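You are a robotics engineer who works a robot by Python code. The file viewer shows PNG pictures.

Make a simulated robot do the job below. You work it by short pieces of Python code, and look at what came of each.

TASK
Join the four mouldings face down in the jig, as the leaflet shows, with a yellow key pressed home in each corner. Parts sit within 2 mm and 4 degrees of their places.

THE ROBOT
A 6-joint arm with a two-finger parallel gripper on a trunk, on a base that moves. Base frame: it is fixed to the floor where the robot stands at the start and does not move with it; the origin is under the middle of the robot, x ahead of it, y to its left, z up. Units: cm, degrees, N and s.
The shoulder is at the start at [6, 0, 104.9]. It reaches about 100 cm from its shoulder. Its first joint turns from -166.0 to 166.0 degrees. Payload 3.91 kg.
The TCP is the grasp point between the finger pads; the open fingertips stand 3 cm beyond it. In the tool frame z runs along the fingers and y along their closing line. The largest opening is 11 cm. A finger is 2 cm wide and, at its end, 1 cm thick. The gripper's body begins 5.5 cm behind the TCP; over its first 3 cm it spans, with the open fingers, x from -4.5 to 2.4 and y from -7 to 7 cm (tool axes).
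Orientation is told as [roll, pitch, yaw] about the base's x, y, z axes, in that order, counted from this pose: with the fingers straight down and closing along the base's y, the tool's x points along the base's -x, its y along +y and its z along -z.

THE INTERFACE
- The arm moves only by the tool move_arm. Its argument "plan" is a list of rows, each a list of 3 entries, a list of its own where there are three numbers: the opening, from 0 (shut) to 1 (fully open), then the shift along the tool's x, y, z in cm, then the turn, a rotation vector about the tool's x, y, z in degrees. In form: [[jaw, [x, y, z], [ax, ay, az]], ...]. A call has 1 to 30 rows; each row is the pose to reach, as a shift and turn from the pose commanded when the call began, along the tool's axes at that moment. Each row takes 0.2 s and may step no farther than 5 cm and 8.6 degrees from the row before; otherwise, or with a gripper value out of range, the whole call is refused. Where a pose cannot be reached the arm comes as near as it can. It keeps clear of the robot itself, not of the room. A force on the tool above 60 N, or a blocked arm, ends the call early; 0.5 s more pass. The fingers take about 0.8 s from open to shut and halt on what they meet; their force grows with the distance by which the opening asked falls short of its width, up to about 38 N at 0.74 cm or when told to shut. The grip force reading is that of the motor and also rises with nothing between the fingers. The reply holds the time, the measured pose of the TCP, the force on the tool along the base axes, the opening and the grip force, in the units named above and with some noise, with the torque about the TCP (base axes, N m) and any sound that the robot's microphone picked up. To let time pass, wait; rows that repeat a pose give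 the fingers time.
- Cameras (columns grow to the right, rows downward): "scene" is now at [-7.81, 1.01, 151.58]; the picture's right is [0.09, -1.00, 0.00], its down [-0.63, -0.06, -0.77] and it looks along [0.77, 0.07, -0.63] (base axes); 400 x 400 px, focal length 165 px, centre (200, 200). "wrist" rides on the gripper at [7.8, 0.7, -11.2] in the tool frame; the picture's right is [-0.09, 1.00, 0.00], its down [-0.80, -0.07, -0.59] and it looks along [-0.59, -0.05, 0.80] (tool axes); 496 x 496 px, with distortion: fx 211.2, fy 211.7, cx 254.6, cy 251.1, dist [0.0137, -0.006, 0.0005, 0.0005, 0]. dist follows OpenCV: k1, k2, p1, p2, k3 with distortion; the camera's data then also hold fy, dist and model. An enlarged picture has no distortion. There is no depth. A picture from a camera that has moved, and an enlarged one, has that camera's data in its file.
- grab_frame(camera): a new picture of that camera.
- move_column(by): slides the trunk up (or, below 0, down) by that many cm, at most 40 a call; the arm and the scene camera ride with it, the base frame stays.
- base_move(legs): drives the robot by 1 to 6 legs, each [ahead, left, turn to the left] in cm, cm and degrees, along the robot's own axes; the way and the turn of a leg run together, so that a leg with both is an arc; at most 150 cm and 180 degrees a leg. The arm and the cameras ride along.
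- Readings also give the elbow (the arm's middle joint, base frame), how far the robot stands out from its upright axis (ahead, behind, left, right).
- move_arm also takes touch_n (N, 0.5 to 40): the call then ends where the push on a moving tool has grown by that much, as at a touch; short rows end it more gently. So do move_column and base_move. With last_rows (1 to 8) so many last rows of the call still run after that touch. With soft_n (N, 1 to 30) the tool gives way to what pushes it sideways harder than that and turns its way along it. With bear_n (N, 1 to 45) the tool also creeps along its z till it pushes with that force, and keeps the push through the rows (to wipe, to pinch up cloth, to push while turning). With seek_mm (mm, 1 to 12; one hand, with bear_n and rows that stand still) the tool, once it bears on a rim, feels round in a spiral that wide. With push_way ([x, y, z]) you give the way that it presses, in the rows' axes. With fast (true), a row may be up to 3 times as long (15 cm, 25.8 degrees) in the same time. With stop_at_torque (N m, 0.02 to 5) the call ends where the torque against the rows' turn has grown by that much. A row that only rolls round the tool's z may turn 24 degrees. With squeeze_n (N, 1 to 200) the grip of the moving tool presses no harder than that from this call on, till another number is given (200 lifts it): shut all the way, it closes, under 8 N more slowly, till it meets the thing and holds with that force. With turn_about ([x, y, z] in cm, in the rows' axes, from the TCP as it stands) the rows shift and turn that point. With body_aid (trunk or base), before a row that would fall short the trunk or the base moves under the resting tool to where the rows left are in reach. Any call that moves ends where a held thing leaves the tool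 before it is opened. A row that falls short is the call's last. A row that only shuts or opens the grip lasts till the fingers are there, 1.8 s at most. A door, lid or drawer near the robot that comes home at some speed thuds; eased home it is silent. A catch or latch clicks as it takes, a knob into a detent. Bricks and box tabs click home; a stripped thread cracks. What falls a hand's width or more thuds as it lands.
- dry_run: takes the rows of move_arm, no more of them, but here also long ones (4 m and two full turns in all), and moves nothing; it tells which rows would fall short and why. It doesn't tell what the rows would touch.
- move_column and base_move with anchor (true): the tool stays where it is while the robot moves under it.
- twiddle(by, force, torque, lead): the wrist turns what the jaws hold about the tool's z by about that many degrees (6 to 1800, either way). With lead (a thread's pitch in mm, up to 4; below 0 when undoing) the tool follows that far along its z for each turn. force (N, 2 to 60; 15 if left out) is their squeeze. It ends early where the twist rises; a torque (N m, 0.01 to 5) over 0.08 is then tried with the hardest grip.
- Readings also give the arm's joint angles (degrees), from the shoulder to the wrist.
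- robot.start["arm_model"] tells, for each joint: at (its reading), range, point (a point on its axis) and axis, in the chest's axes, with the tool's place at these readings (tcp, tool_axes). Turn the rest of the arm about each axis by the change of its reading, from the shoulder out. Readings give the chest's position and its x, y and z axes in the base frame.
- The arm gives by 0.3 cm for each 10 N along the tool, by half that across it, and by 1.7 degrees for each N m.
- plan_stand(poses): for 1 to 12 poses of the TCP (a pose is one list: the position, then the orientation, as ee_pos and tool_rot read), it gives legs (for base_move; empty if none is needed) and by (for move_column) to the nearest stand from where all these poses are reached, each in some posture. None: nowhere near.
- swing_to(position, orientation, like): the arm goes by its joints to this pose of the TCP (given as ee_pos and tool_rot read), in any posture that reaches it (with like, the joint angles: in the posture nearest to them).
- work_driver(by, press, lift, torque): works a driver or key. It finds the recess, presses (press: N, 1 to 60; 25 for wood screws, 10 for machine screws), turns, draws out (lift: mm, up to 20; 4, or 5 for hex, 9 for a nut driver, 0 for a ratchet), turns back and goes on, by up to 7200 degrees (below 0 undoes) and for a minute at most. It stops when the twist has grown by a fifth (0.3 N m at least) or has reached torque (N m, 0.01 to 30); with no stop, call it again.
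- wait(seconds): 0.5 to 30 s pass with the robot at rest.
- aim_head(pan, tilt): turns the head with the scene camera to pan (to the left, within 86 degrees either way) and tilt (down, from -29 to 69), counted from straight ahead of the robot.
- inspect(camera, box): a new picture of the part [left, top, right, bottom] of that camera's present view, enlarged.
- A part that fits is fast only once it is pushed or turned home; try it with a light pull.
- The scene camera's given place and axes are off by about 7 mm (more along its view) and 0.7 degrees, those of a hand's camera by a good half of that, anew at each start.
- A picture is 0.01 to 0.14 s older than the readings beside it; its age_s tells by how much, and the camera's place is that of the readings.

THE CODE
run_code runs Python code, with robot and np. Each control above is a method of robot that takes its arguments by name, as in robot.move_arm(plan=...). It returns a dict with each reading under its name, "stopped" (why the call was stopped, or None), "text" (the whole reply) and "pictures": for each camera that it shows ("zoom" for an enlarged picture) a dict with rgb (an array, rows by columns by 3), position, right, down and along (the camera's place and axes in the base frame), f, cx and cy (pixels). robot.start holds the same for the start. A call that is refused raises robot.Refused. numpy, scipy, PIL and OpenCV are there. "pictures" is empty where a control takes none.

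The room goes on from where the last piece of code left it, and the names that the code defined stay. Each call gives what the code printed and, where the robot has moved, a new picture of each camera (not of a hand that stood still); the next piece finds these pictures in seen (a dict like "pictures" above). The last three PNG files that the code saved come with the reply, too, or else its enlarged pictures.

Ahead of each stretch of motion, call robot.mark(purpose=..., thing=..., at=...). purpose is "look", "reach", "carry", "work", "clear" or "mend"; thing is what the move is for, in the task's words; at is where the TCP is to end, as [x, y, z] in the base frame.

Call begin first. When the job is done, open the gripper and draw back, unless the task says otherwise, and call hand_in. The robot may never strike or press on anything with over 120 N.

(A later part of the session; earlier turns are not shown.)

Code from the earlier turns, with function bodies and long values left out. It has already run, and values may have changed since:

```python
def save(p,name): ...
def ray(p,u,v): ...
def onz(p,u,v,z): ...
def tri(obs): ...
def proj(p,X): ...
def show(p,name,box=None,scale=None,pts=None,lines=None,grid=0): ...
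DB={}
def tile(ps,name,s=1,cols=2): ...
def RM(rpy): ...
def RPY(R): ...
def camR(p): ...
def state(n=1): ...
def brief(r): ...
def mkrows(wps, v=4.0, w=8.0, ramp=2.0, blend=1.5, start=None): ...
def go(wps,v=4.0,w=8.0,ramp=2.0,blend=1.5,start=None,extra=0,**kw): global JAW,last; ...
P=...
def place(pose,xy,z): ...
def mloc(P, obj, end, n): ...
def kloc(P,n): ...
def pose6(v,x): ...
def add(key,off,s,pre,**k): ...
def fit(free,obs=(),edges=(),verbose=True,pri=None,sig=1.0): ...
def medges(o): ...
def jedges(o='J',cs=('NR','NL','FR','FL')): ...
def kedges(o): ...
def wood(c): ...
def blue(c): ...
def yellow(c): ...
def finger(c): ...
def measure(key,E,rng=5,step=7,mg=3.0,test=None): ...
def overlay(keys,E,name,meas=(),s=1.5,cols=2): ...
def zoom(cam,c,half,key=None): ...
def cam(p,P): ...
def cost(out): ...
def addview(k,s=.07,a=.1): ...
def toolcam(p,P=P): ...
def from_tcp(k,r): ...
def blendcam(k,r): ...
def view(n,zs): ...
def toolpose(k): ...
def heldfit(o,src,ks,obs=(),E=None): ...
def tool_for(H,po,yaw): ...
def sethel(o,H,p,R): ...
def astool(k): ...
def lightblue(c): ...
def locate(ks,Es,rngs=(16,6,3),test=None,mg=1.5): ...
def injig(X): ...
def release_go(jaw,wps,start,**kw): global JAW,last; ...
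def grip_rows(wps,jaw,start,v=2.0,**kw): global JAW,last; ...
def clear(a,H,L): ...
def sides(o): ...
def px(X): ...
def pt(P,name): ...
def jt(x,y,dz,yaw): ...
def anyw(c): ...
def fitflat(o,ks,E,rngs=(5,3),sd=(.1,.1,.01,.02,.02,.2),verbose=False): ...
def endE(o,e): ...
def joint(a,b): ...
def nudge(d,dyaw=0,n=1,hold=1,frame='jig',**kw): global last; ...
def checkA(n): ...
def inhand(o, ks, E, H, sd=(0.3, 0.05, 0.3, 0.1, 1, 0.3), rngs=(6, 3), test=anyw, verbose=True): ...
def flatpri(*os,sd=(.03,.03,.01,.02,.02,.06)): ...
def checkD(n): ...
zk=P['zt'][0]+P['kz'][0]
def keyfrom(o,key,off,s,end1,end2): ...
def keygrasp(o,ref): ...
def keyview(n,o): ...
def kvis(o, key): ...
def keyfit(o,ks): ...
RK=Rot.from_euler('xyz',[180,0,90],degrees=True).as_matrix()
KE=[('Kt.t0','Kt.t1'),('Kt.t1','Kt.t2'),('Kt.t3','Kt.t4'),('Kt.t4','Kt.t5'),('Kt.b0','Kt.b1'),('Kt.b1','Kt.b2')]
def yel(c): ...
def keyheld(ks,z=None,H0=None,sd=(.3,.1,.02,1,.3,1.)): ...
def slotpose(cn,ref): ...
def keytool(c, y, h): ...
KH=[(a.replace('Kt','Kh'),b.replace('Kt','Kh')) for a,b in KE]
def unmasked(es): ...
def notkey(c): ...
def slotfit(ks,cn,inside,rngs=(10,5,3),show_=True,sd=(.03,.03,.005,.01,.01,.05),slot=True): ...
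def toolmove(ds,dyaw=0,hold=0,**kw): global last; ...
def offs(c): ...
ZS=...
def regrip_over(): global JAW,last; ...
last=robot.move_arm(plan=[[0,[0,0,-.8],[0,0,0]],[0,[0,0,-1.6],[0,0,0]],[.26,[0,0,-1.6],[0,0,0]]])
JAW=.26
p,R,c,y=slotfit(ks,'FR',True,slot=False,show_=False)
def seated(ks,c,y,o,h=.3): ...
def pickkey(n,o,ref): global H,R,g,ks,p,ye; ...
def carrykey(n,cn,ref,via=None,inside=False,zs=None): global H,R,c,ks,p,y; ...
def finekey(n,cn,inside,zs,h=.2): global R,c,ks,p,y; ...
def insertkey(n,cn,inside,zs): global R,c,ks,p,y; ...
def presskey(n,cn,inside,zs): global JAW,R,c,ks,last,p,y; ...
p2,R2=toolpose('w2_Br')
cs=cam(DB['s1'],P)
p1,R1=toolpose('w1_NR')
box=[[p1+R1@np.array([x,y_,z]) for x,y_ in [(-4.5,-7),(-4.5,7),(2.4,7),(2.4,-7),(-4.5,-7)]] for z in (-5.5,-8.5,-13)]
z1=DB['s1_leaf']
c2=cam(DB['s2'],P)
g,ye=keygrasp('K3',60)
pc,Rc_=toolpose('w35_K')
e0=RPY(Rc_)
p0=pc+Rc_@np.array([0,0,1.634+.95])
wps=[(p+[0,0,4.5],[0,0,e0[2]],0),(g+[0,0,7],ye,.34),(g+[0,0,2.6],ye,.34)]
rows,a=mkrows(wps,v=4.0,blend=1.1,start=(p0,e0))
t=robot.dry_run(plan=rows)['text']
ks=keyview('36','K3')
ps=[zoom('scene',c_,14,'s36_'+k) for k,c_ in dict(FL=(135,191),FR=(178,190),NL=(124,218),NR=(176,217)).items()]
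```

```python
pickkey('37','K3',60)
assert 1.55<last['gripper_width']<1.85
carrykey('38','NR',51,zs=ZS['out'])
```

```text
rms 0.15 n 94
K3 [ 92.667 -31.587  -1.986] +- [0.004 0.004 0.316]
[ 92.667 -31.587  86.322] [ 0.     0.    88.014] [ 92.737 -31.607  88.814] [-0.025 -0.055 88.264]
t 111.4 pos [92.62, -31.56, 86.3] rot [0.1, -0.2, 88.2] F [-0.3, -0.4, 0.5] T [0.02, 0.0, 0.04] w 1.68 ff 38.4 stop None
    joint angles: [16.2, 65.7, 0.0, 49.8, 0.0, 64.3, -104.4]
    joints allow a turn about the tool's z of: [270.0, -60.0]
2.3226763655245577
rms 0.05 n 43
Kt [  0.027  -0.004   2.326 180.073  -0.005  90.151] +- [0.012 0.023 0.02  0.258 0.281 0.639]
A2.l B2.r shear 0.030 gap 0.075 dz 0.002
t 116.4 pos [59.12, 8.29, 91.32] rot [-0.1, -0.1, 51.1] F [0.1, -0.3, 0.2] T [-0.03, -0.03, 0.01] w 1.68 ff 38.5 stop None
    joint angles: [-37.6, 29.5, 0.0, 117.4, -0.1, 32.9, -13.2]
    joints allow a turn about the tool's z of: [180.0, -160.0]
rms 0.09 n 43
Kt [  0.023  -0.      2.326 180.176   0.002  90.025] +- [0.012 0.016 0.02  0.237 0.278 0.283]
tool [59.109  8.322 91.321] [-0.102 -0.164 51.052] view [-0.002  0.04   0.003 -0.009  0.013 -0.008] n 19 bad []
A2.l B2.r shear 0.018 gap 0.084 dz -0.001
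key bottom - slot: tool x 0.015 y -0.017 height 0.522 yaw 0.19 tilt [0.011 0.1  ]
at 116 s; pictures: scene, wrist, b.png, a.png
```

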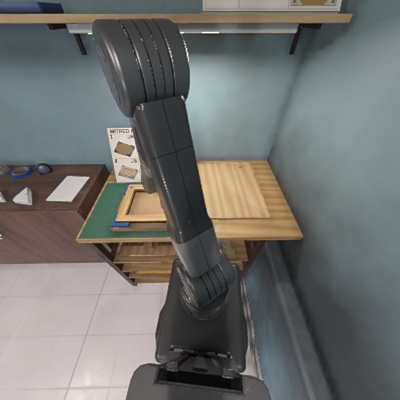

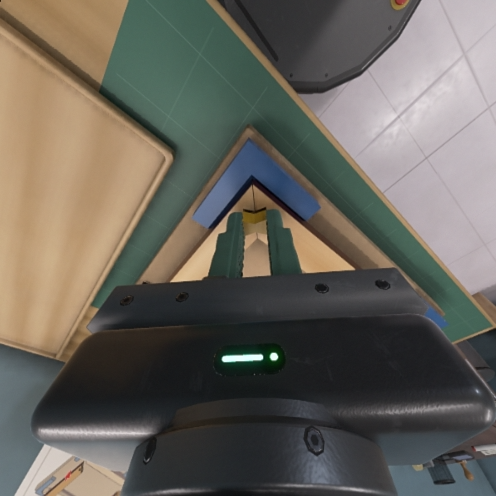

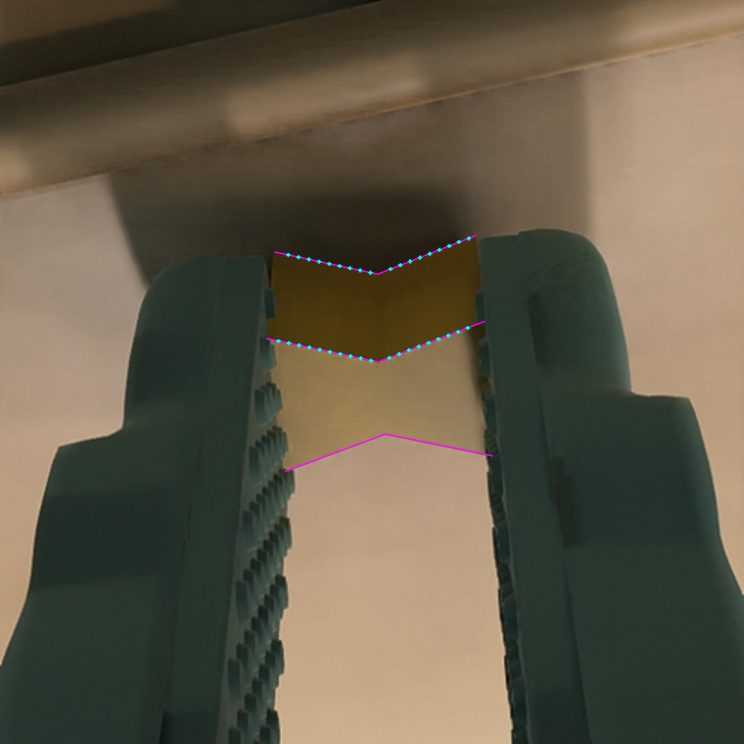

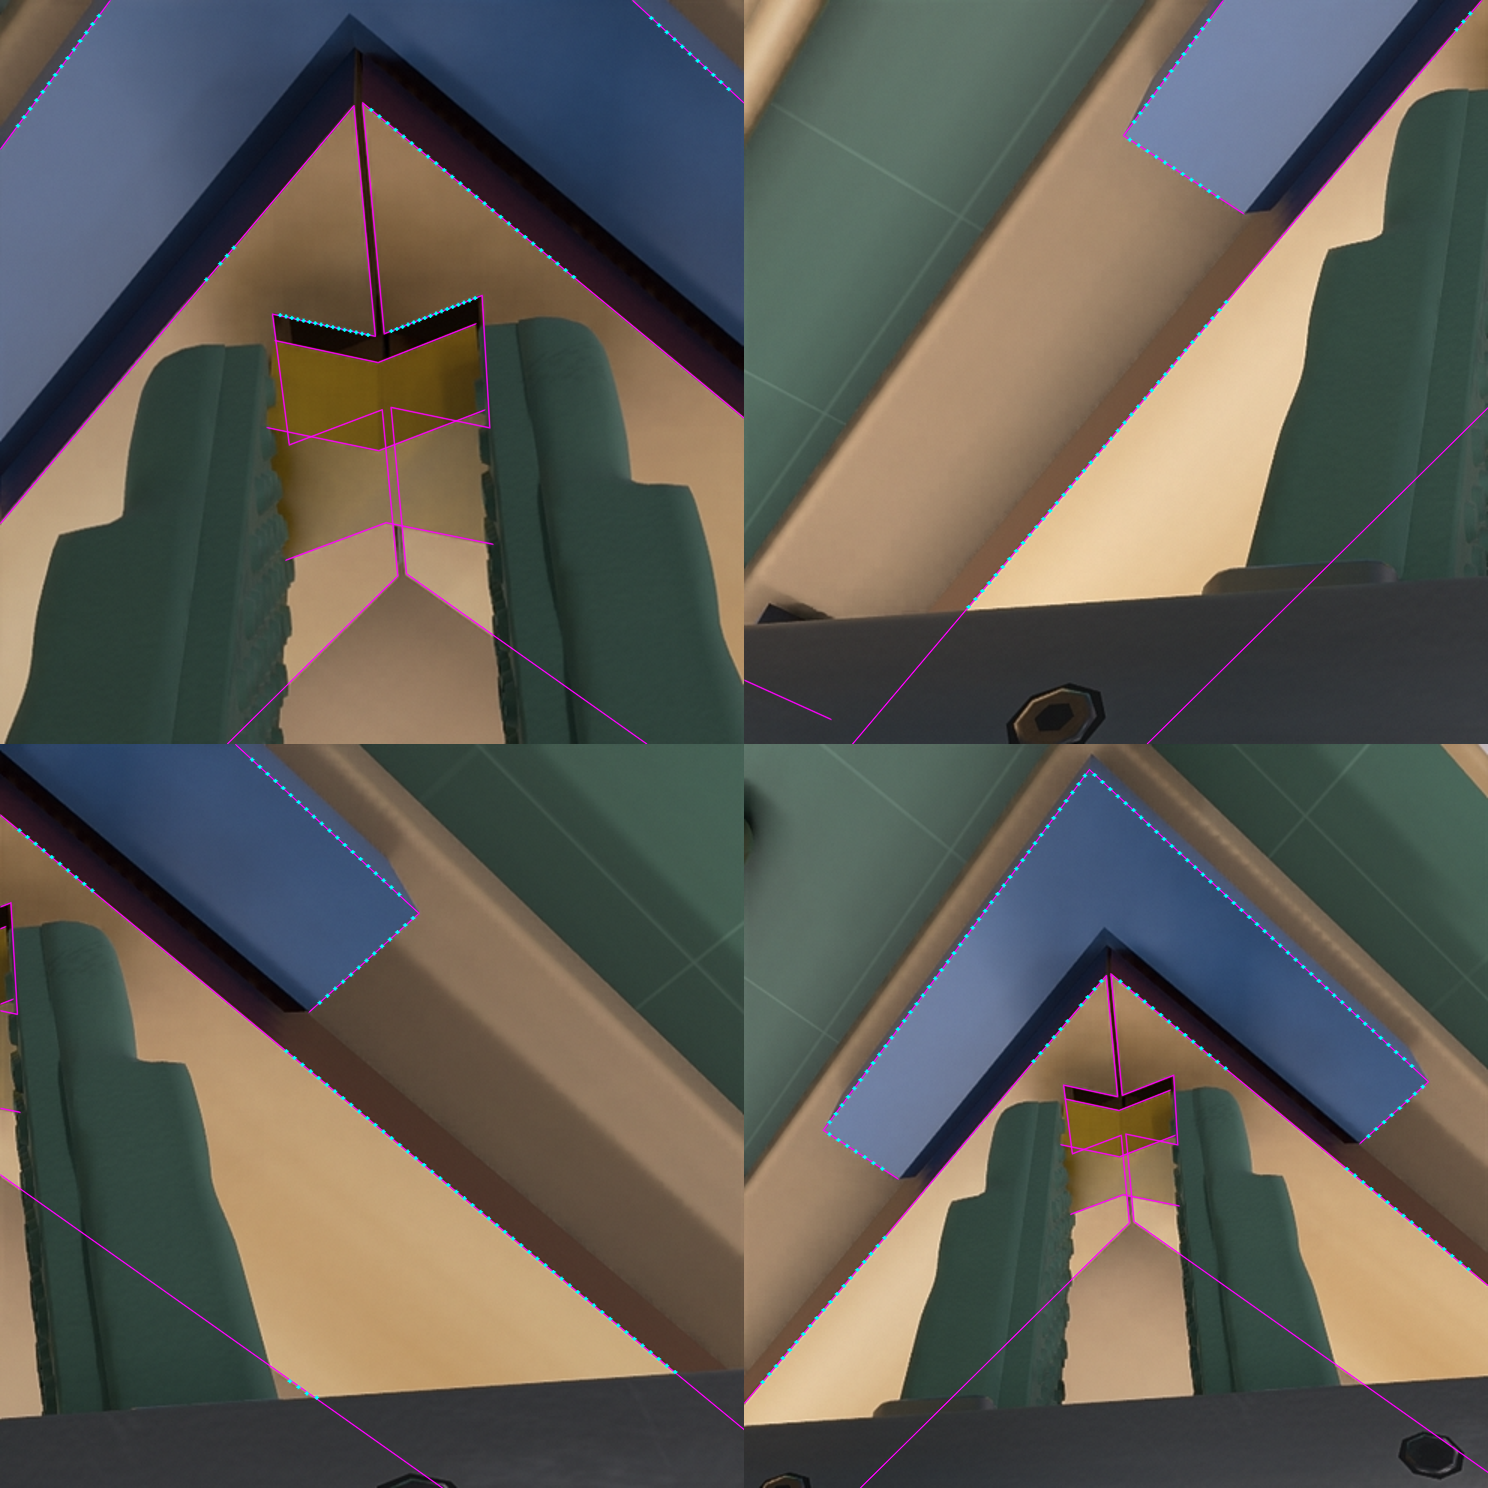

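```python
robot.mark(purpose='work',thing='yellow key',at=(c+[0,0,3.3]).round(1).tolist())
d=offs(c)
toolmove([[d[0],d[1],z] for z in np.linspace(.2,d[2]+.58,6)],touch_n=10)
ks=view('39',ZS['out']);p,R,c,y=slotfit(ks,'NR',False,slot=False,show_=False)
overlay(ks[:1],KH[:4],'b.png',s=2,cols=1)
```

```text
t 118.0 pos [58.99, 8.31, 90.33] rot [-0.3, -0.1, 51.1] F [1.6, -3.8, 1.6] T [-0.07, -0.05, 0.01] w 1.68 ff 38.3 stop None
    joint angles: [-37.9, 31.2, 0.0, 117.8, -0.5, 30.8, -12.5]
    joints allow a turn about the tool's z of: [180.0, -160.0]
tool [59.038  8.405 90.28 ] [-0.309 -0.13  51.009] view [ 0.053  0.096 -0.056  0.018  0.005 -0.007] n 15 bad []
A2.l B2.r shear 0.030 gap 0.090 dz 0.000
key bottom - slot: tool x -0.005 y 0.071 height -0.519 yaw 0.16 tilt [0.045 0.307]
at 118 s; pictures: scene, wrist, b.png
```

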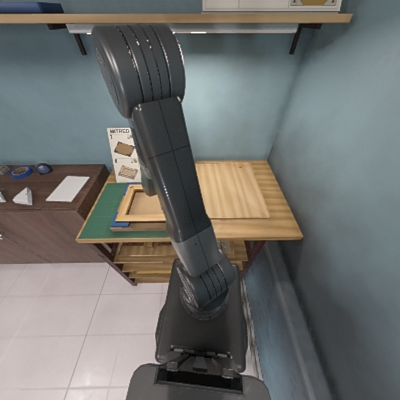

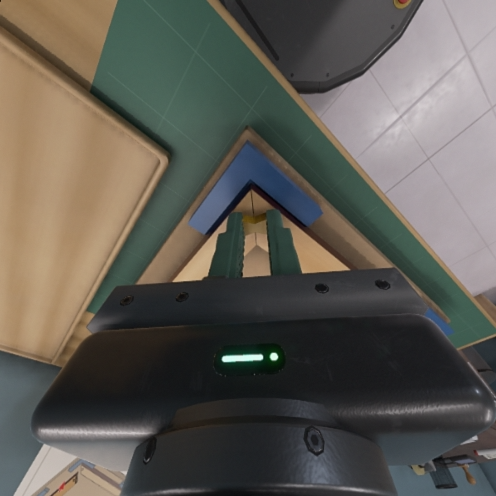

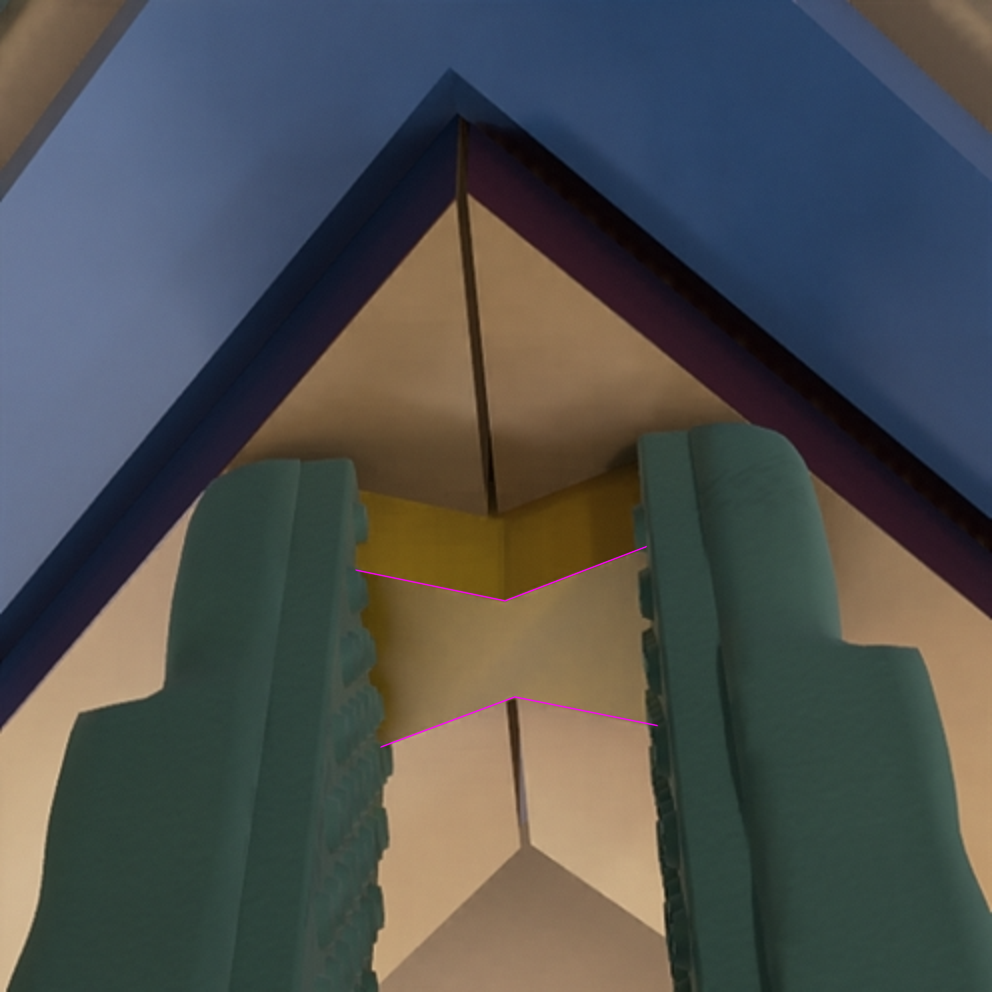

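```python
presskey('40','NR',False,ZS['out'])
overlay(ks[:1],[],'b.png',cols=1)
```

```text
t 120.1 pos [59.11, 8.29, 91.47] rot [0.1, 0.2, 51.0] F [-0.1, -0.6, -0.3] T [0.0, -0.01, 0.01] w 0.0 ff 29.9 stop None
    joint angles: [-37.7, 29.2, 0.0, 117.1, 0.0, 33.9, -13.1]
    joints allow a turn about the tool's z of: [180.0, -160.0]
tool [59.04   8.404 91.547] [ 0.119  0.211 51.048] view [-0.023  0.114  0.039 -0.008  0.013 -0.002] n 17 bad [(('w40_R', 'B2.l.inn', 'B2.r.inn'), np.float64(-0.62))]
A2.l B2.r shear 0.021 gap 0.089 dz -0.001
key bottom - slot: tool x 0.018 y 0.103 height 0.747 yaw 0.20 tilt [ 0.387 -0.121]
h 1.672748592473738
t 122.4 pos [59.08, 8.32, 90.34] rot [0.0, 0.1, 51.0] F [-1.2, -2.9, 38.5] T [-0.1, 0.02, -0.02] w 0.0 ff 29.9 stop None
    mean force: [-1.73, -2.77, 40.32]
    joint angles: [-37.7, 31.6, 0.0, 117.3, -0.2, 31.2, -13.0]
    joints allow a turn about the tool's z of: [180.0, -160.0]
    heard: snap
tool [59.077  8.411 90.263] [-0.075 -0.005 51.061] view [ 0.022  0.059 -0.058 -0.01  -0.025  0.011] n 16 bad []
A2.l B2.r shear 0.016 gap 0.084 dz -0.000
key bottom - slot: tool x -0.023 y 0.068 height -0.536 yaw 0.21 tilt [0.171 0.073]
tips above wood 0.38966802370205755
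at 122 s; pictures: scene, wrist, a.png, b.png
```

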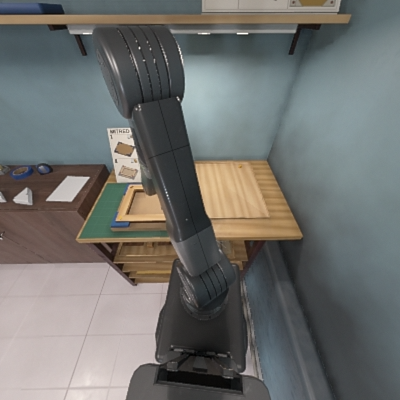

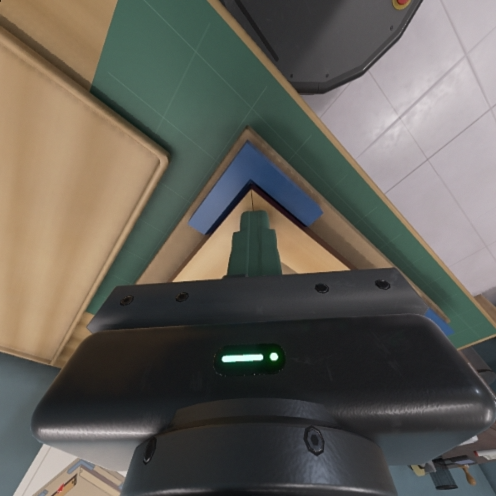

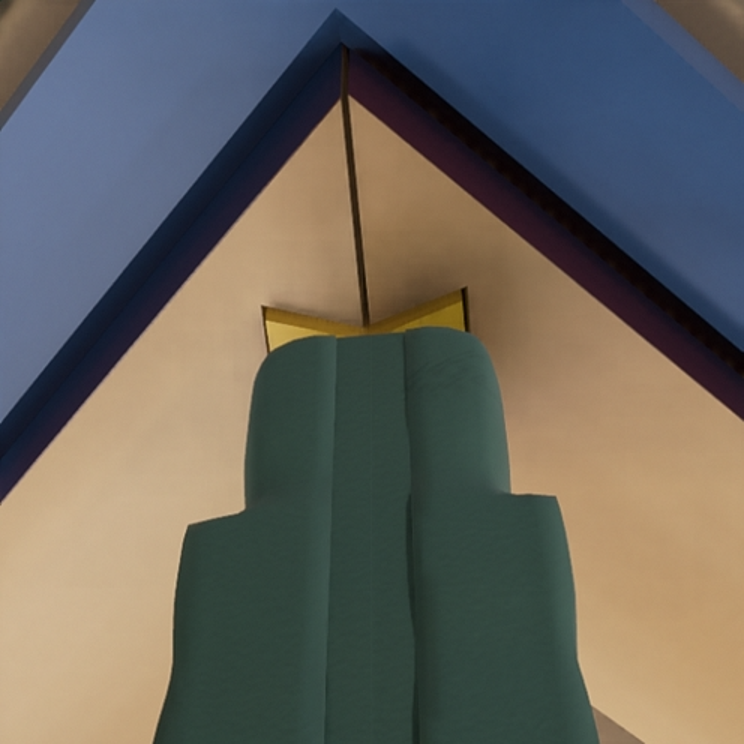

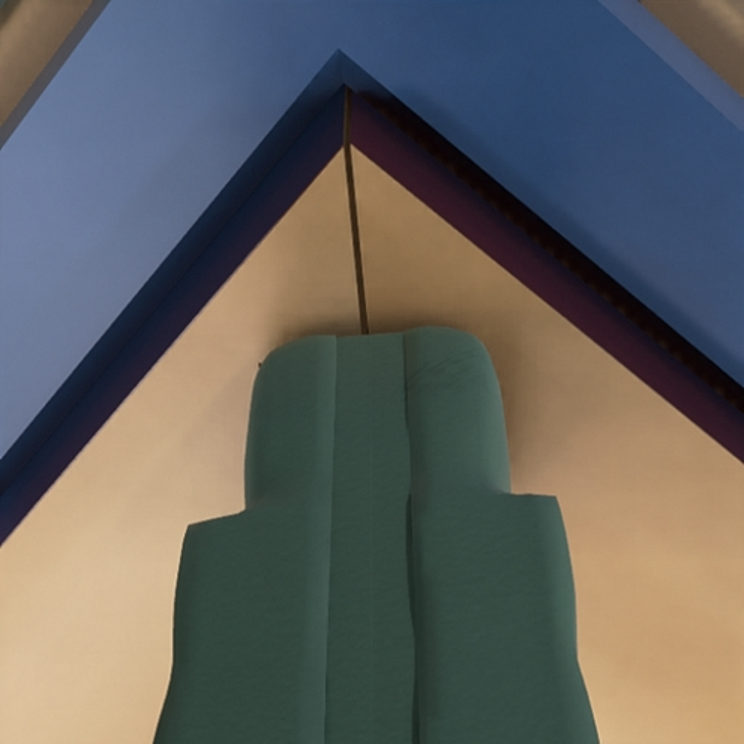

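```python
g,ye=keygrasp('K4',50);print(g,ye)
pc,Rc_=toolpose('w40_K');e0=RPY(Rc_);p0=pc+Rc_@np.array([0,0,1.673+.95])
wps=[(p+[0,0,4.5],[0,0,e0[2]],0),(g+[-6,2.5,6],ye,.34),(g+[-.3,0,2.8],ye,.34)]
rows,a=mkrows(wps,v=3.6,blend=1.1,ramp=3,start=(p0,e0));t=robot.dry_run(plan=rows)['text'];print(len(rows),a[:,:3],t)
rows2,a2=mkrows(wps+[(g+[.2,0,0],ye,.34),(g+[.2,0,4],ye,.34)],v=3.6,blend=.01,start=(p0,e0));print(robot.dry_run(plan=rows2)['text'])
```

```text
[105.126 -24.748  86.242] [ 0.     0.    46.805]
21 [[ 59.034   8.401  89.51 ]
 [ 59.048   8.404  91.269]
 [ 59.683   7.937  93.385]
 [ 61.49    6.563  94.524]
 [ 64.212   4.48   94.44 ]
 [ 67.003   2.343  94.264]
 [ 69.794   0.207  94.088]
 [ 72.584  -1.929  93.913]
 [ 75.375  -4.066  93.737]
 [ 78.165  -6.202  93.561]
 [ 80.956  -8.338  93.386]
 [ 83.747 -10.474  93.21 ]
 [ 86.537 -12.611  93.034]
 [ 89.328 -14.747  92.859]
 [ 92.119 -16.883  92.683]
 [ 94.909 -19.019  92.507]
 [ 97.707 -21.072  92.195]
 [100.535 -22.773  91.31 ]
 [102.915 -23.91   90.114]
 [104.348 -24.538  89.31 ]
 [104.826 -24.748  89.042]] every row is in reach
every row is in reach
at 122 s; pictures: scene, wrist
```

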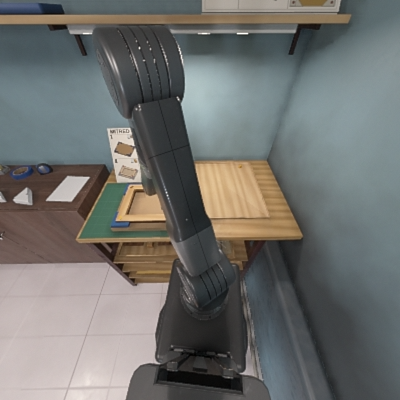

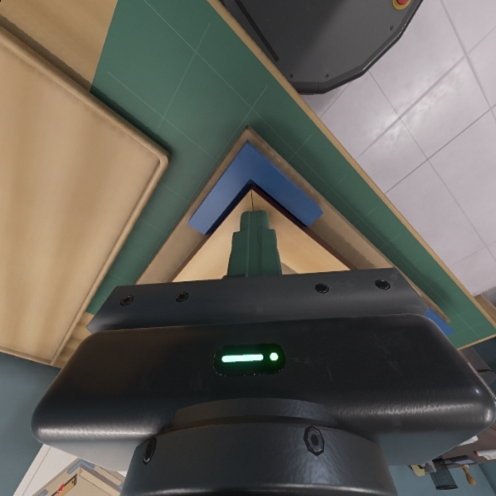

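```python
robot.mark(purpose='reach',thing='fourth yellow key',at=g.round(1).tolist())
wps=[(p+[0,0,4.5],[0,0,e0[2]],0),(g+[-8,3,6],ye,.34),(g+[-2.2,0,3.0],ye,.34)]
go(wps,v=3.6,blend=1.1,ramp=3,start=(p0,e0))
ks=keyview('41','K4');e=keyfit('K4',ks);overlay(ks[:1],kvis('K4',ks[0]),'a.png',e,cols=1)
ps=[zoom('scene',c_,14,'s41_'+k) for k,c_ in dict(FL=(135,191),FR=(178,190),NL=(124,218),NR=(176,217)).items()];tile(ps,'b.png',1.6,2)
```

```text
t 127.8 pos [102.87, -24.85, 89.45] rot [0.0, -0.2, 46.8] F [-0.1, 0.2, -0.3] T [-0.04, 0.0, 0.0] w 3.61 ff 0.1 stop None
    joint angles: [9.2, 75.2, 0.0, 23.8, 0.2, 80.6, -56.0]
    joints allow a turn about the tool's z of: [220.0, -110.0]
rms 0.22 n 91
K4 [105.153 -24.738 136.995] +- [0.004 0.004 0.312]
at 128 s; pictures: scene, wrist, a.png, b.png
```

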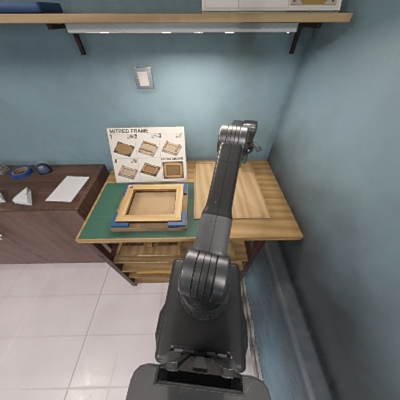

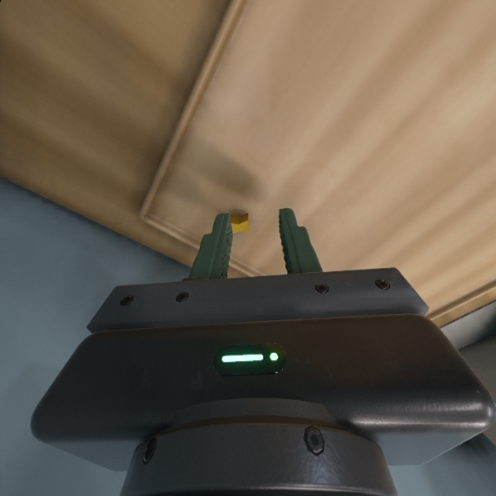

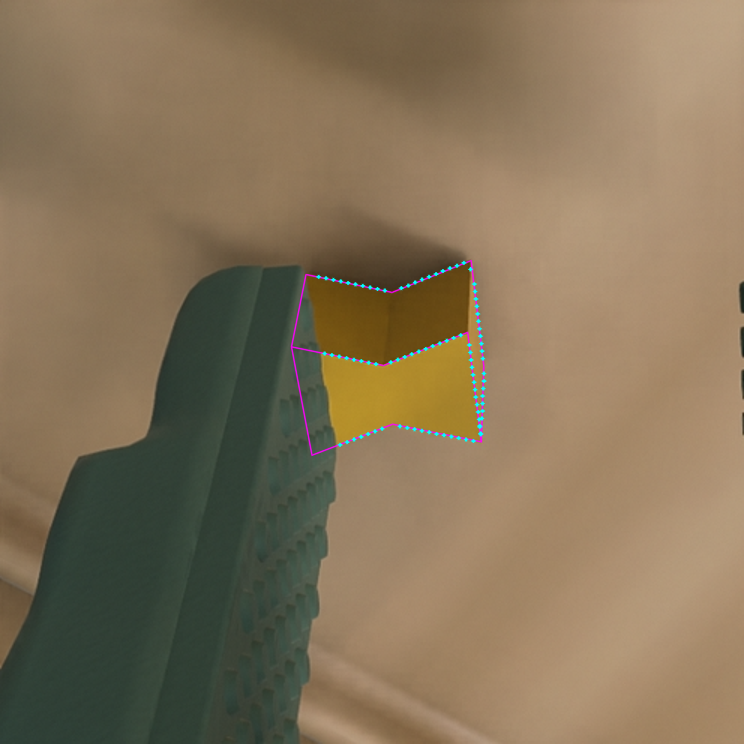

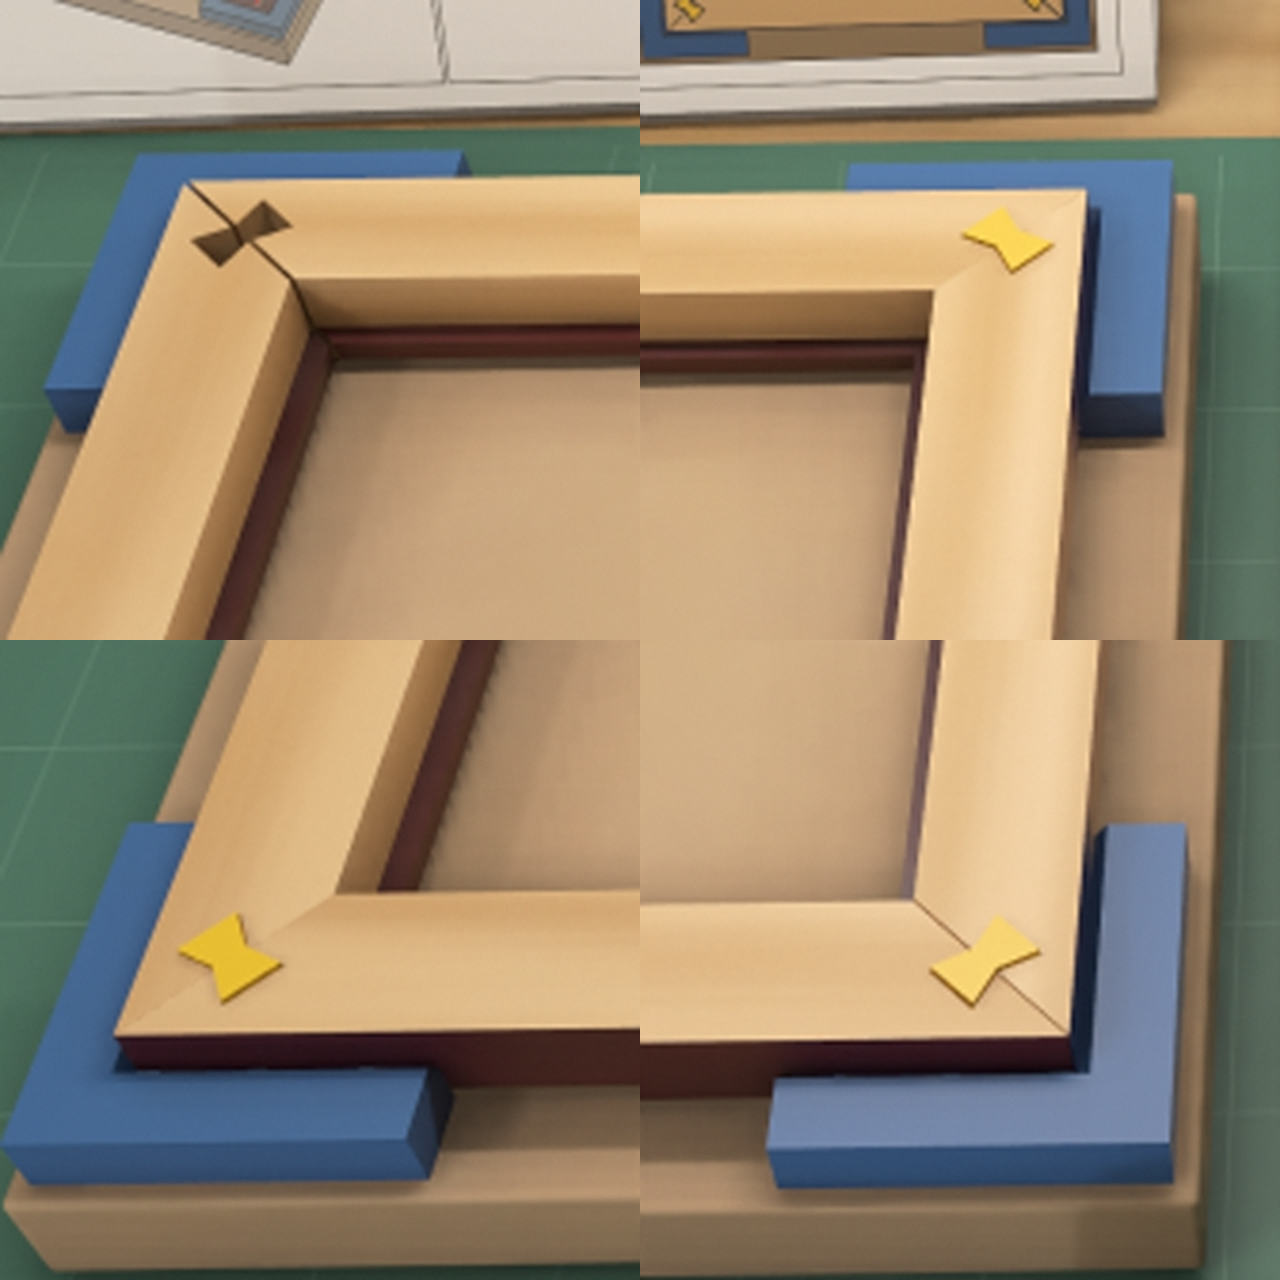

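```python
g,ye=keygrasp('K4',50);g=g+[0,0,.08];p,R=toolpose(ks[0])
go([(g+[0,0,1.9],ye,.34),(g,ye,.34)],v=.5,ramp=1,blend=1,start=(p,RPY(R)),touch_n=5)
ks=keyview('42','K4');e=keyfit('K4',ks);overlay(ks[:1],kvis('K4',ks[0]),'a.png',e,cols=1)
p,R=toolpose(ks[0]);dk=R.T@(place(P['K4'],(0,0),zk)-p);print(dk)
if last['stopped'] is None and np.abs(dk[:2]).max()<.3 and 2.15<dk[2]<2.55:
    last=robot.move_arm(plan=[[0,[0,0,0],[0,0,0]]]);JAW=0;brief(last)
    ks=view('42g',[('K',(254,225),42)]);p,R=toolpose(ks[0]);print(p[2]-zk)
    H,e,tk=keyheld(ks,(p[2]-zk+dk[2])/2);overlay(tk,KE,'b.png',e,cols=1)
```

```text
t 130.5 pos [105.17, -24.74, 86.19] rot [0.0, -0.2, 46.8] F [0.2, -0.9, -1.1] T [-0.03, -0.01, -0.02] w 3.61 ff 0.1 stop None
    joint angles: [8.9, 82.3, 0.0, 13.4, 0.2, 83.9, -55.7]
    joints allow a turn about the tool's z of: [220.0, -110.0]
rms 0.07 n 128
K4 [105.153 -24.743 136.7  ] +- [0.003 0.003 0.241]
[ 0.015 -0.017  2.207]
t 131.2 pos [105.18, -24.74, 86.17] rot [0.1, -0.2, 46.8] F [-0.3, -0.3, 0.0] T [0.0, -0.01, 0.0] w 1.69 ff 38.1 stop None
    mean force: [-0.12, -0.02, -0.05]
    joint angles: [9.0, 82.5, 0.0, 13.0, 0.2, 84.2, -55.7]
    joints allow a turn about the tool's z of: [220.0, -110.0]
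2.20536262504784
rms 0.11 n 53
Kt [ -0.052  -0.004   2.205 180.419  -0.036  89.927] +- [0.012 0.013 0.02  0.259 0.281 0.372]
at 131 s; pictures: scene, wrist, a.png, b.png
```

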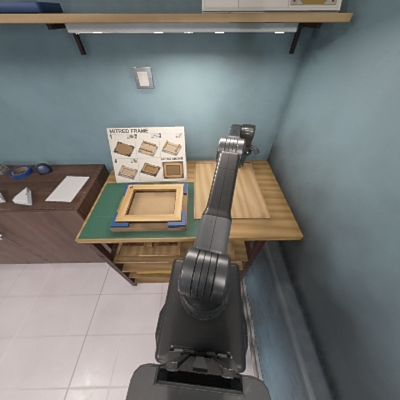

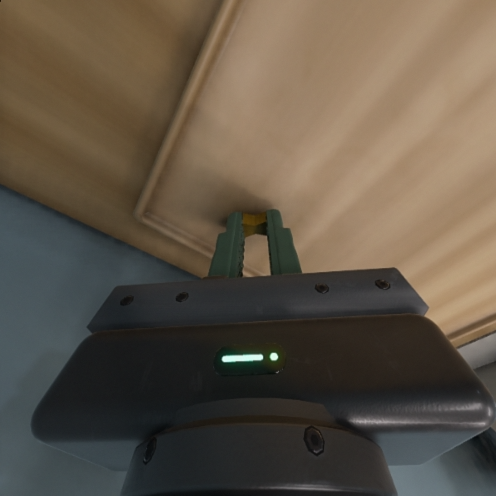

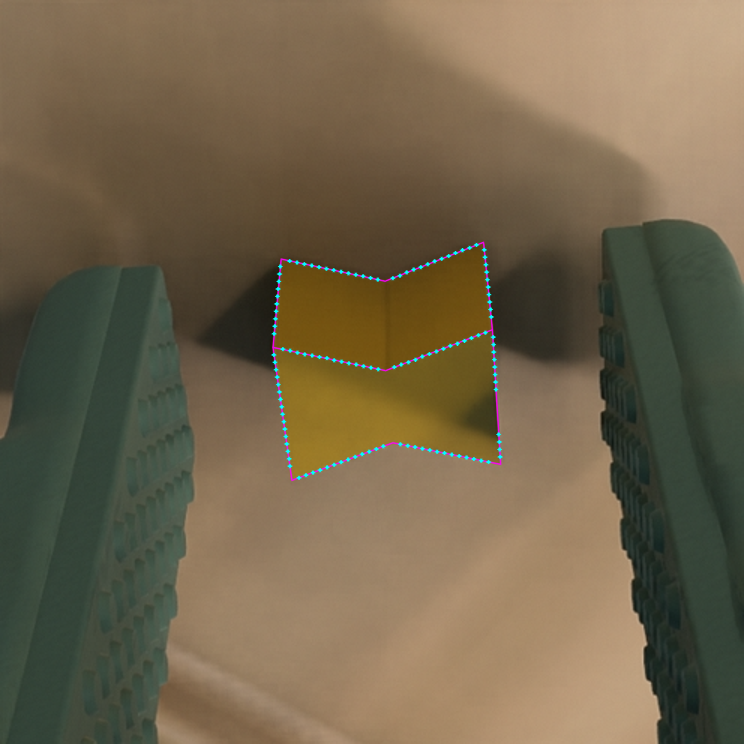

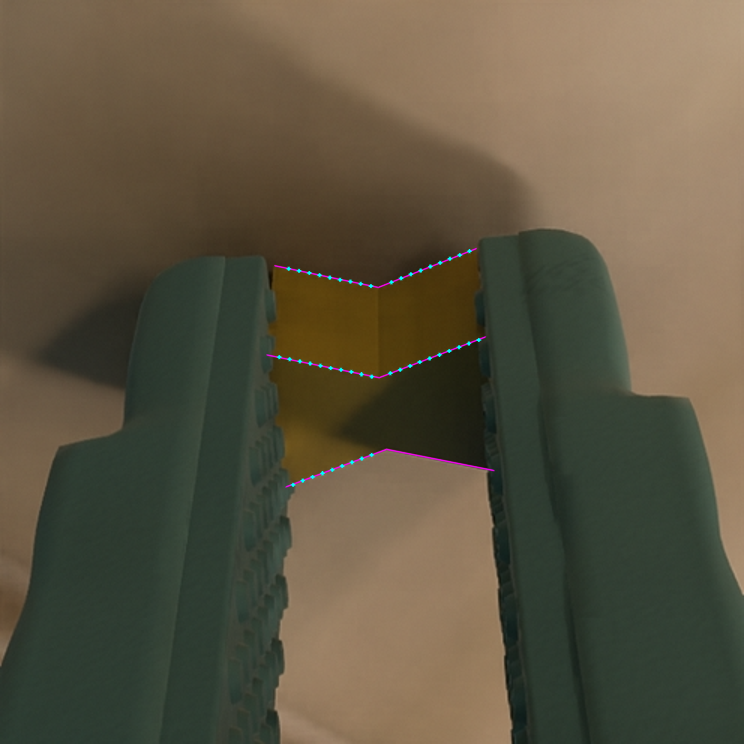

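```python
c,y=slotpose('FL',51);tp,te=keytool(c,y,0.55);te=np.array([0,0,y])
robot.mark(purpose='carry',thing='yellow key',at=tp.round(1).tolist())
e0=RPY(R)
wps=[(p+[-.3,0,3],e0,0),(p+[-7,3,7.5],e0,0),([78,-1,95.5],te,0),(tp+[0,0,4.5],te,0),(tp,te,0)]
rows,a=mkrows(wps,v=3.6,blend=1.2,ramp=3,start=(p,e0));t=robot.dry_run(plan=rows)['text'];print(a[:5,:3]);assert 'every' in t and len(rows)<=30,(t,len(rows))
go(wps,v=3.6,blend=1.2,ramp=3,start=(p,e0))
ks=view('43',ZS['FR'])
H,e,tk=keyheld(ks,H0=(H[0],RK),sd=(.1,.1,.02,.5,.3,.3))
p,R,c,y=slotfit(ks,'FL',True)
```

```text
D2.l C2.r shear -0.018 gap 0.138 dz -0.001
[[105.095 -24.753  86.794]
 [104.673 -24.628  88.414]
 [102.828 -23.835  90.321]
 [100.219 -22.597  92.231]
 [ 97.541 -20.803  93.434]]
t 137.5 pos [76.67, 36.65, 90.98] rot [0.0, 0.0, 50.6] F [-0.2, 0.3, 0.3] T [0.03, 0.01, -0.01] w 1.69 ff 37.5 stop None
    joint angles: [-48.0, 57.3, 0.0, 59.2, 0.1, 63.5, -2.5]
    joints allow a turn about the tool's z of: [170.0, -170.0]
rms 0.21 n 55
Kt [ -0.052  -0.004   2.202 180.55   -0.029  90.035] +- [0.012 0.01  0.019 0.249 0.264 0.232]
tool [76.75  36.735 91.006] [ 0.057  0.044 50.602] view [ 0.085  0.082  0.034 -0.007  0.004 -0.013] n 21 bad []
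D2.l C2.r shear -0.011 gap 0.103 dz -0.000
key bottom - slot: tool x -0.114 y 0.008 height 0.330 yaw -0.30 tilt [ 0.594 -0.027]
at 137 s; pictures: scene, wrist, a.png
```

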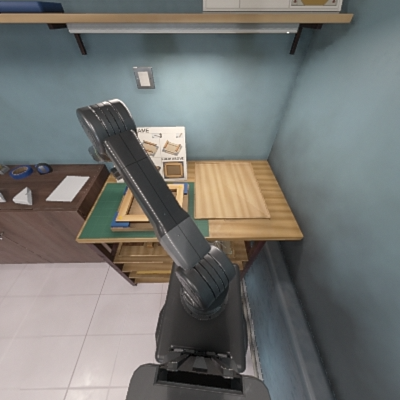

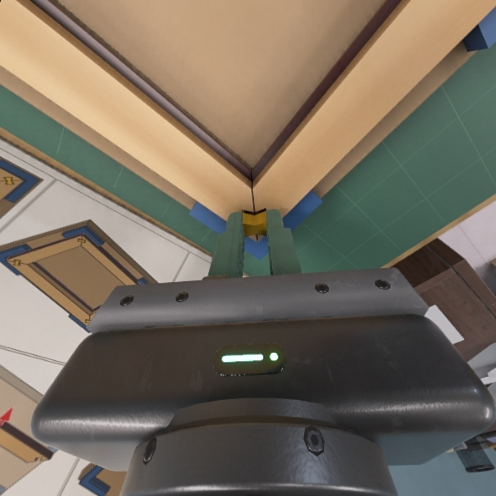

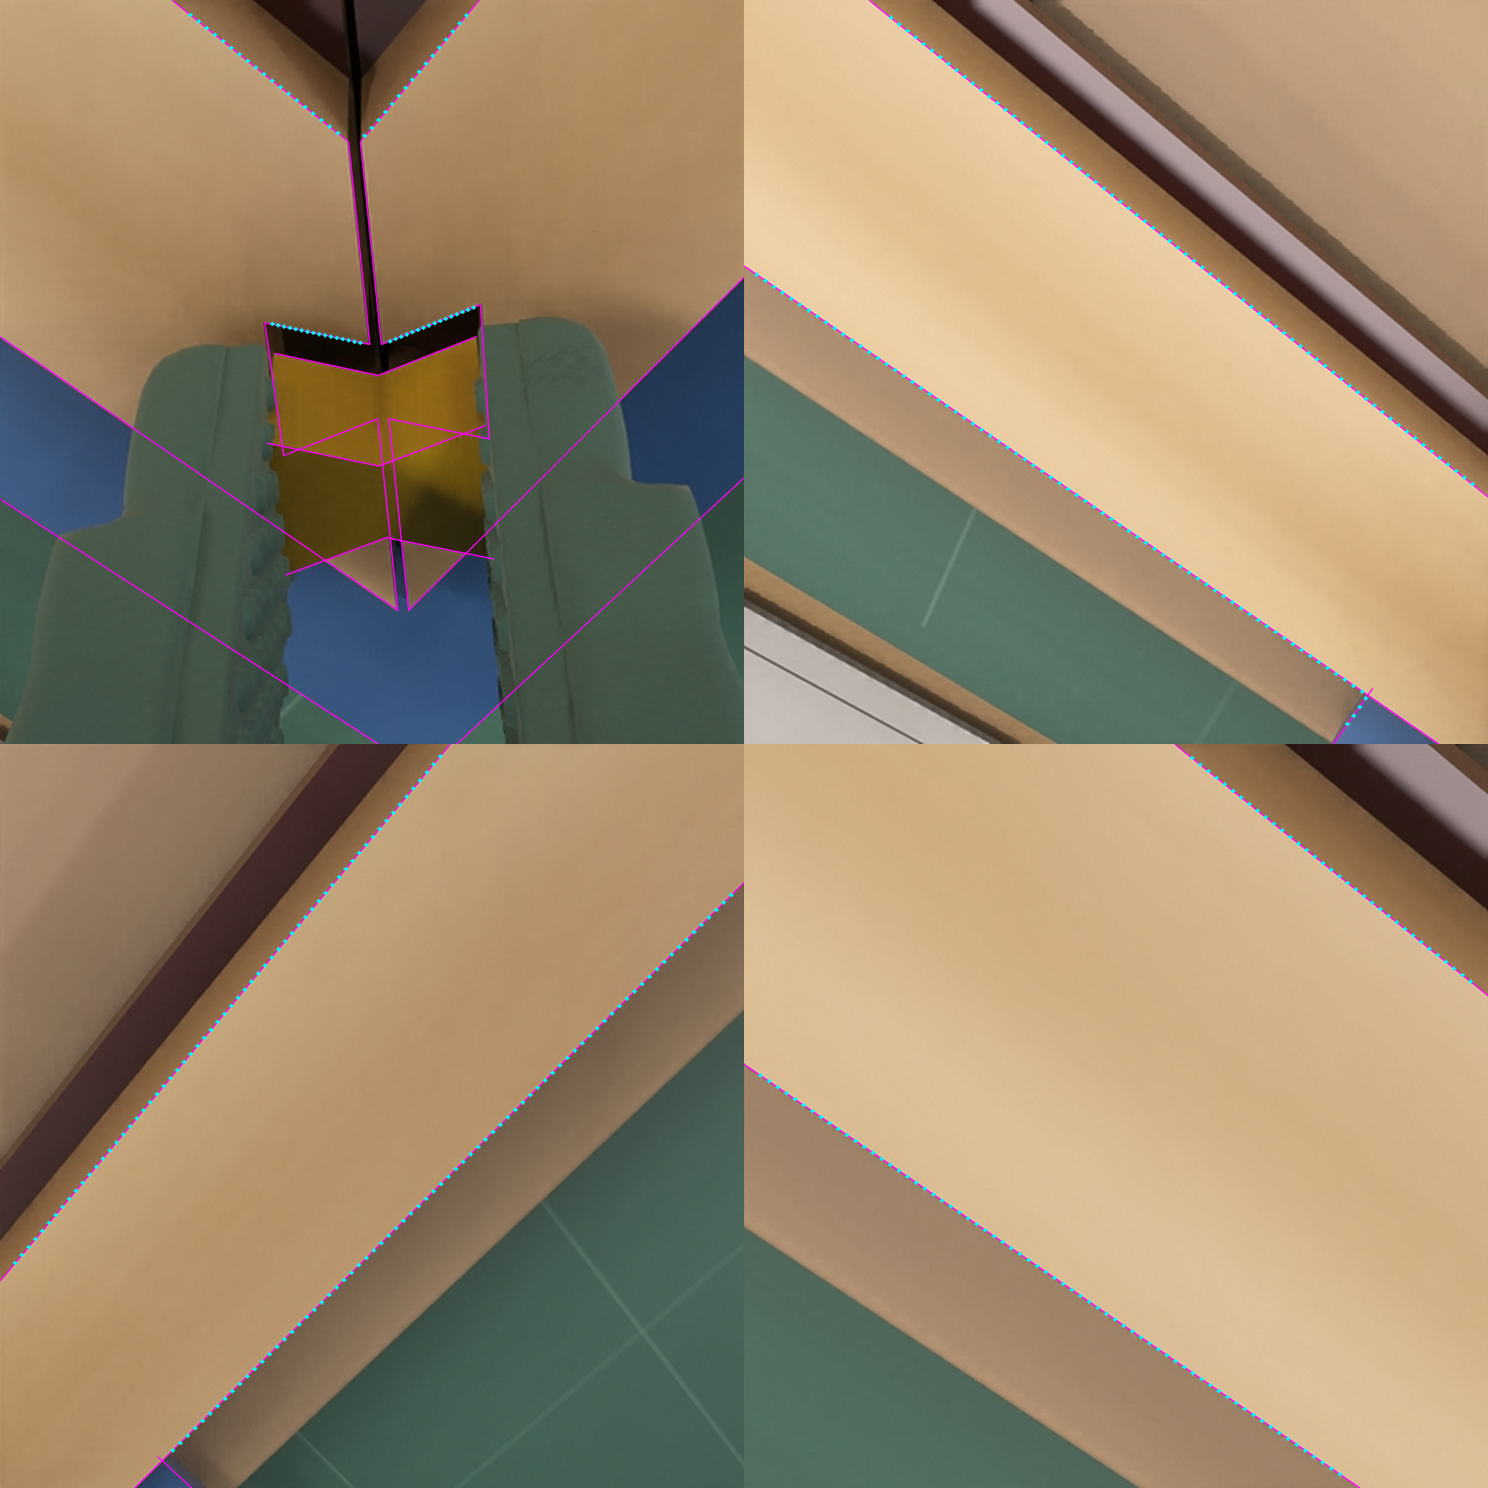

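```python
ps=[zoom('wrist',(75,250),42,'leafA'),zoom('wrist',(42,262),42,'leafB')];tile(ps,'c.png',2,2)
robot.mark(purpose='work',thing='yellow key',at=(c+[0,0,3.3]).round(1).tolist())
d=finekey('44','FL',True,ZS['FR'],h=.22)
if np.linalg.norm(d[:2])<.07: insertkey('45','FL',True,ZS['FR'])
```

```text
t 137.9 pos [76.75, 36.49, 90.98] rot [0.0, 0.0, 50.6] F [-0.4, -0.2, -0.6] T [-0.05, 0.0, 0.01] w 1.69 ff 37.4 stop None
    joint angles: [-48.0, 57.2, 0.0, 59.6, 0.1, 63.2, -2.5]
    joints allow a turn about the tool's z of: [170.0, -170.0]
tool [76.664 36.592 90.944] [ 0.048  0.055 50.61 ] view [-0.038  0.105 -0.031  0.032  0.024 -0.017] n 20 bad []
D2.l C2.r shear -0.012 gap 0.102 dz -0.000
key bottom - slot: tool x 0.053 y -0.013 height 0.268 yaw -0.30 tilt [ 0.606 -0.019]
t 139.3 pos [76.76, 36.59, 90.21] rot [0.0, 0.0, 50.6] F [0.3, 0.8, 0.7] T [0.04, -0.01, -0.02] w 1.69 ff 37.6 stop None
    joint angles: [-48.0, 57.9, 0.0, 59.6, 0.1, 62.5, -2.5]
    joints allow a turn about the tool's z of: [170.0, -170.0]
tool [76.715 36.619 90.152] [ 0.059  0.04  50.605] view [ 0.023  0.036 -0.048 -0.003  0.011  0.021] n 18 bad []
D2.l C2.r shear -0.014 gap 0.099 dz -0.000
key bottom - slot: tool x -0.003 y -0.036 height -0.524 yaw -0.30 tilt [ 0.59 -0.03]
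at 139 s; pictures: scene, wrist, c.png, a.png, b.png
```

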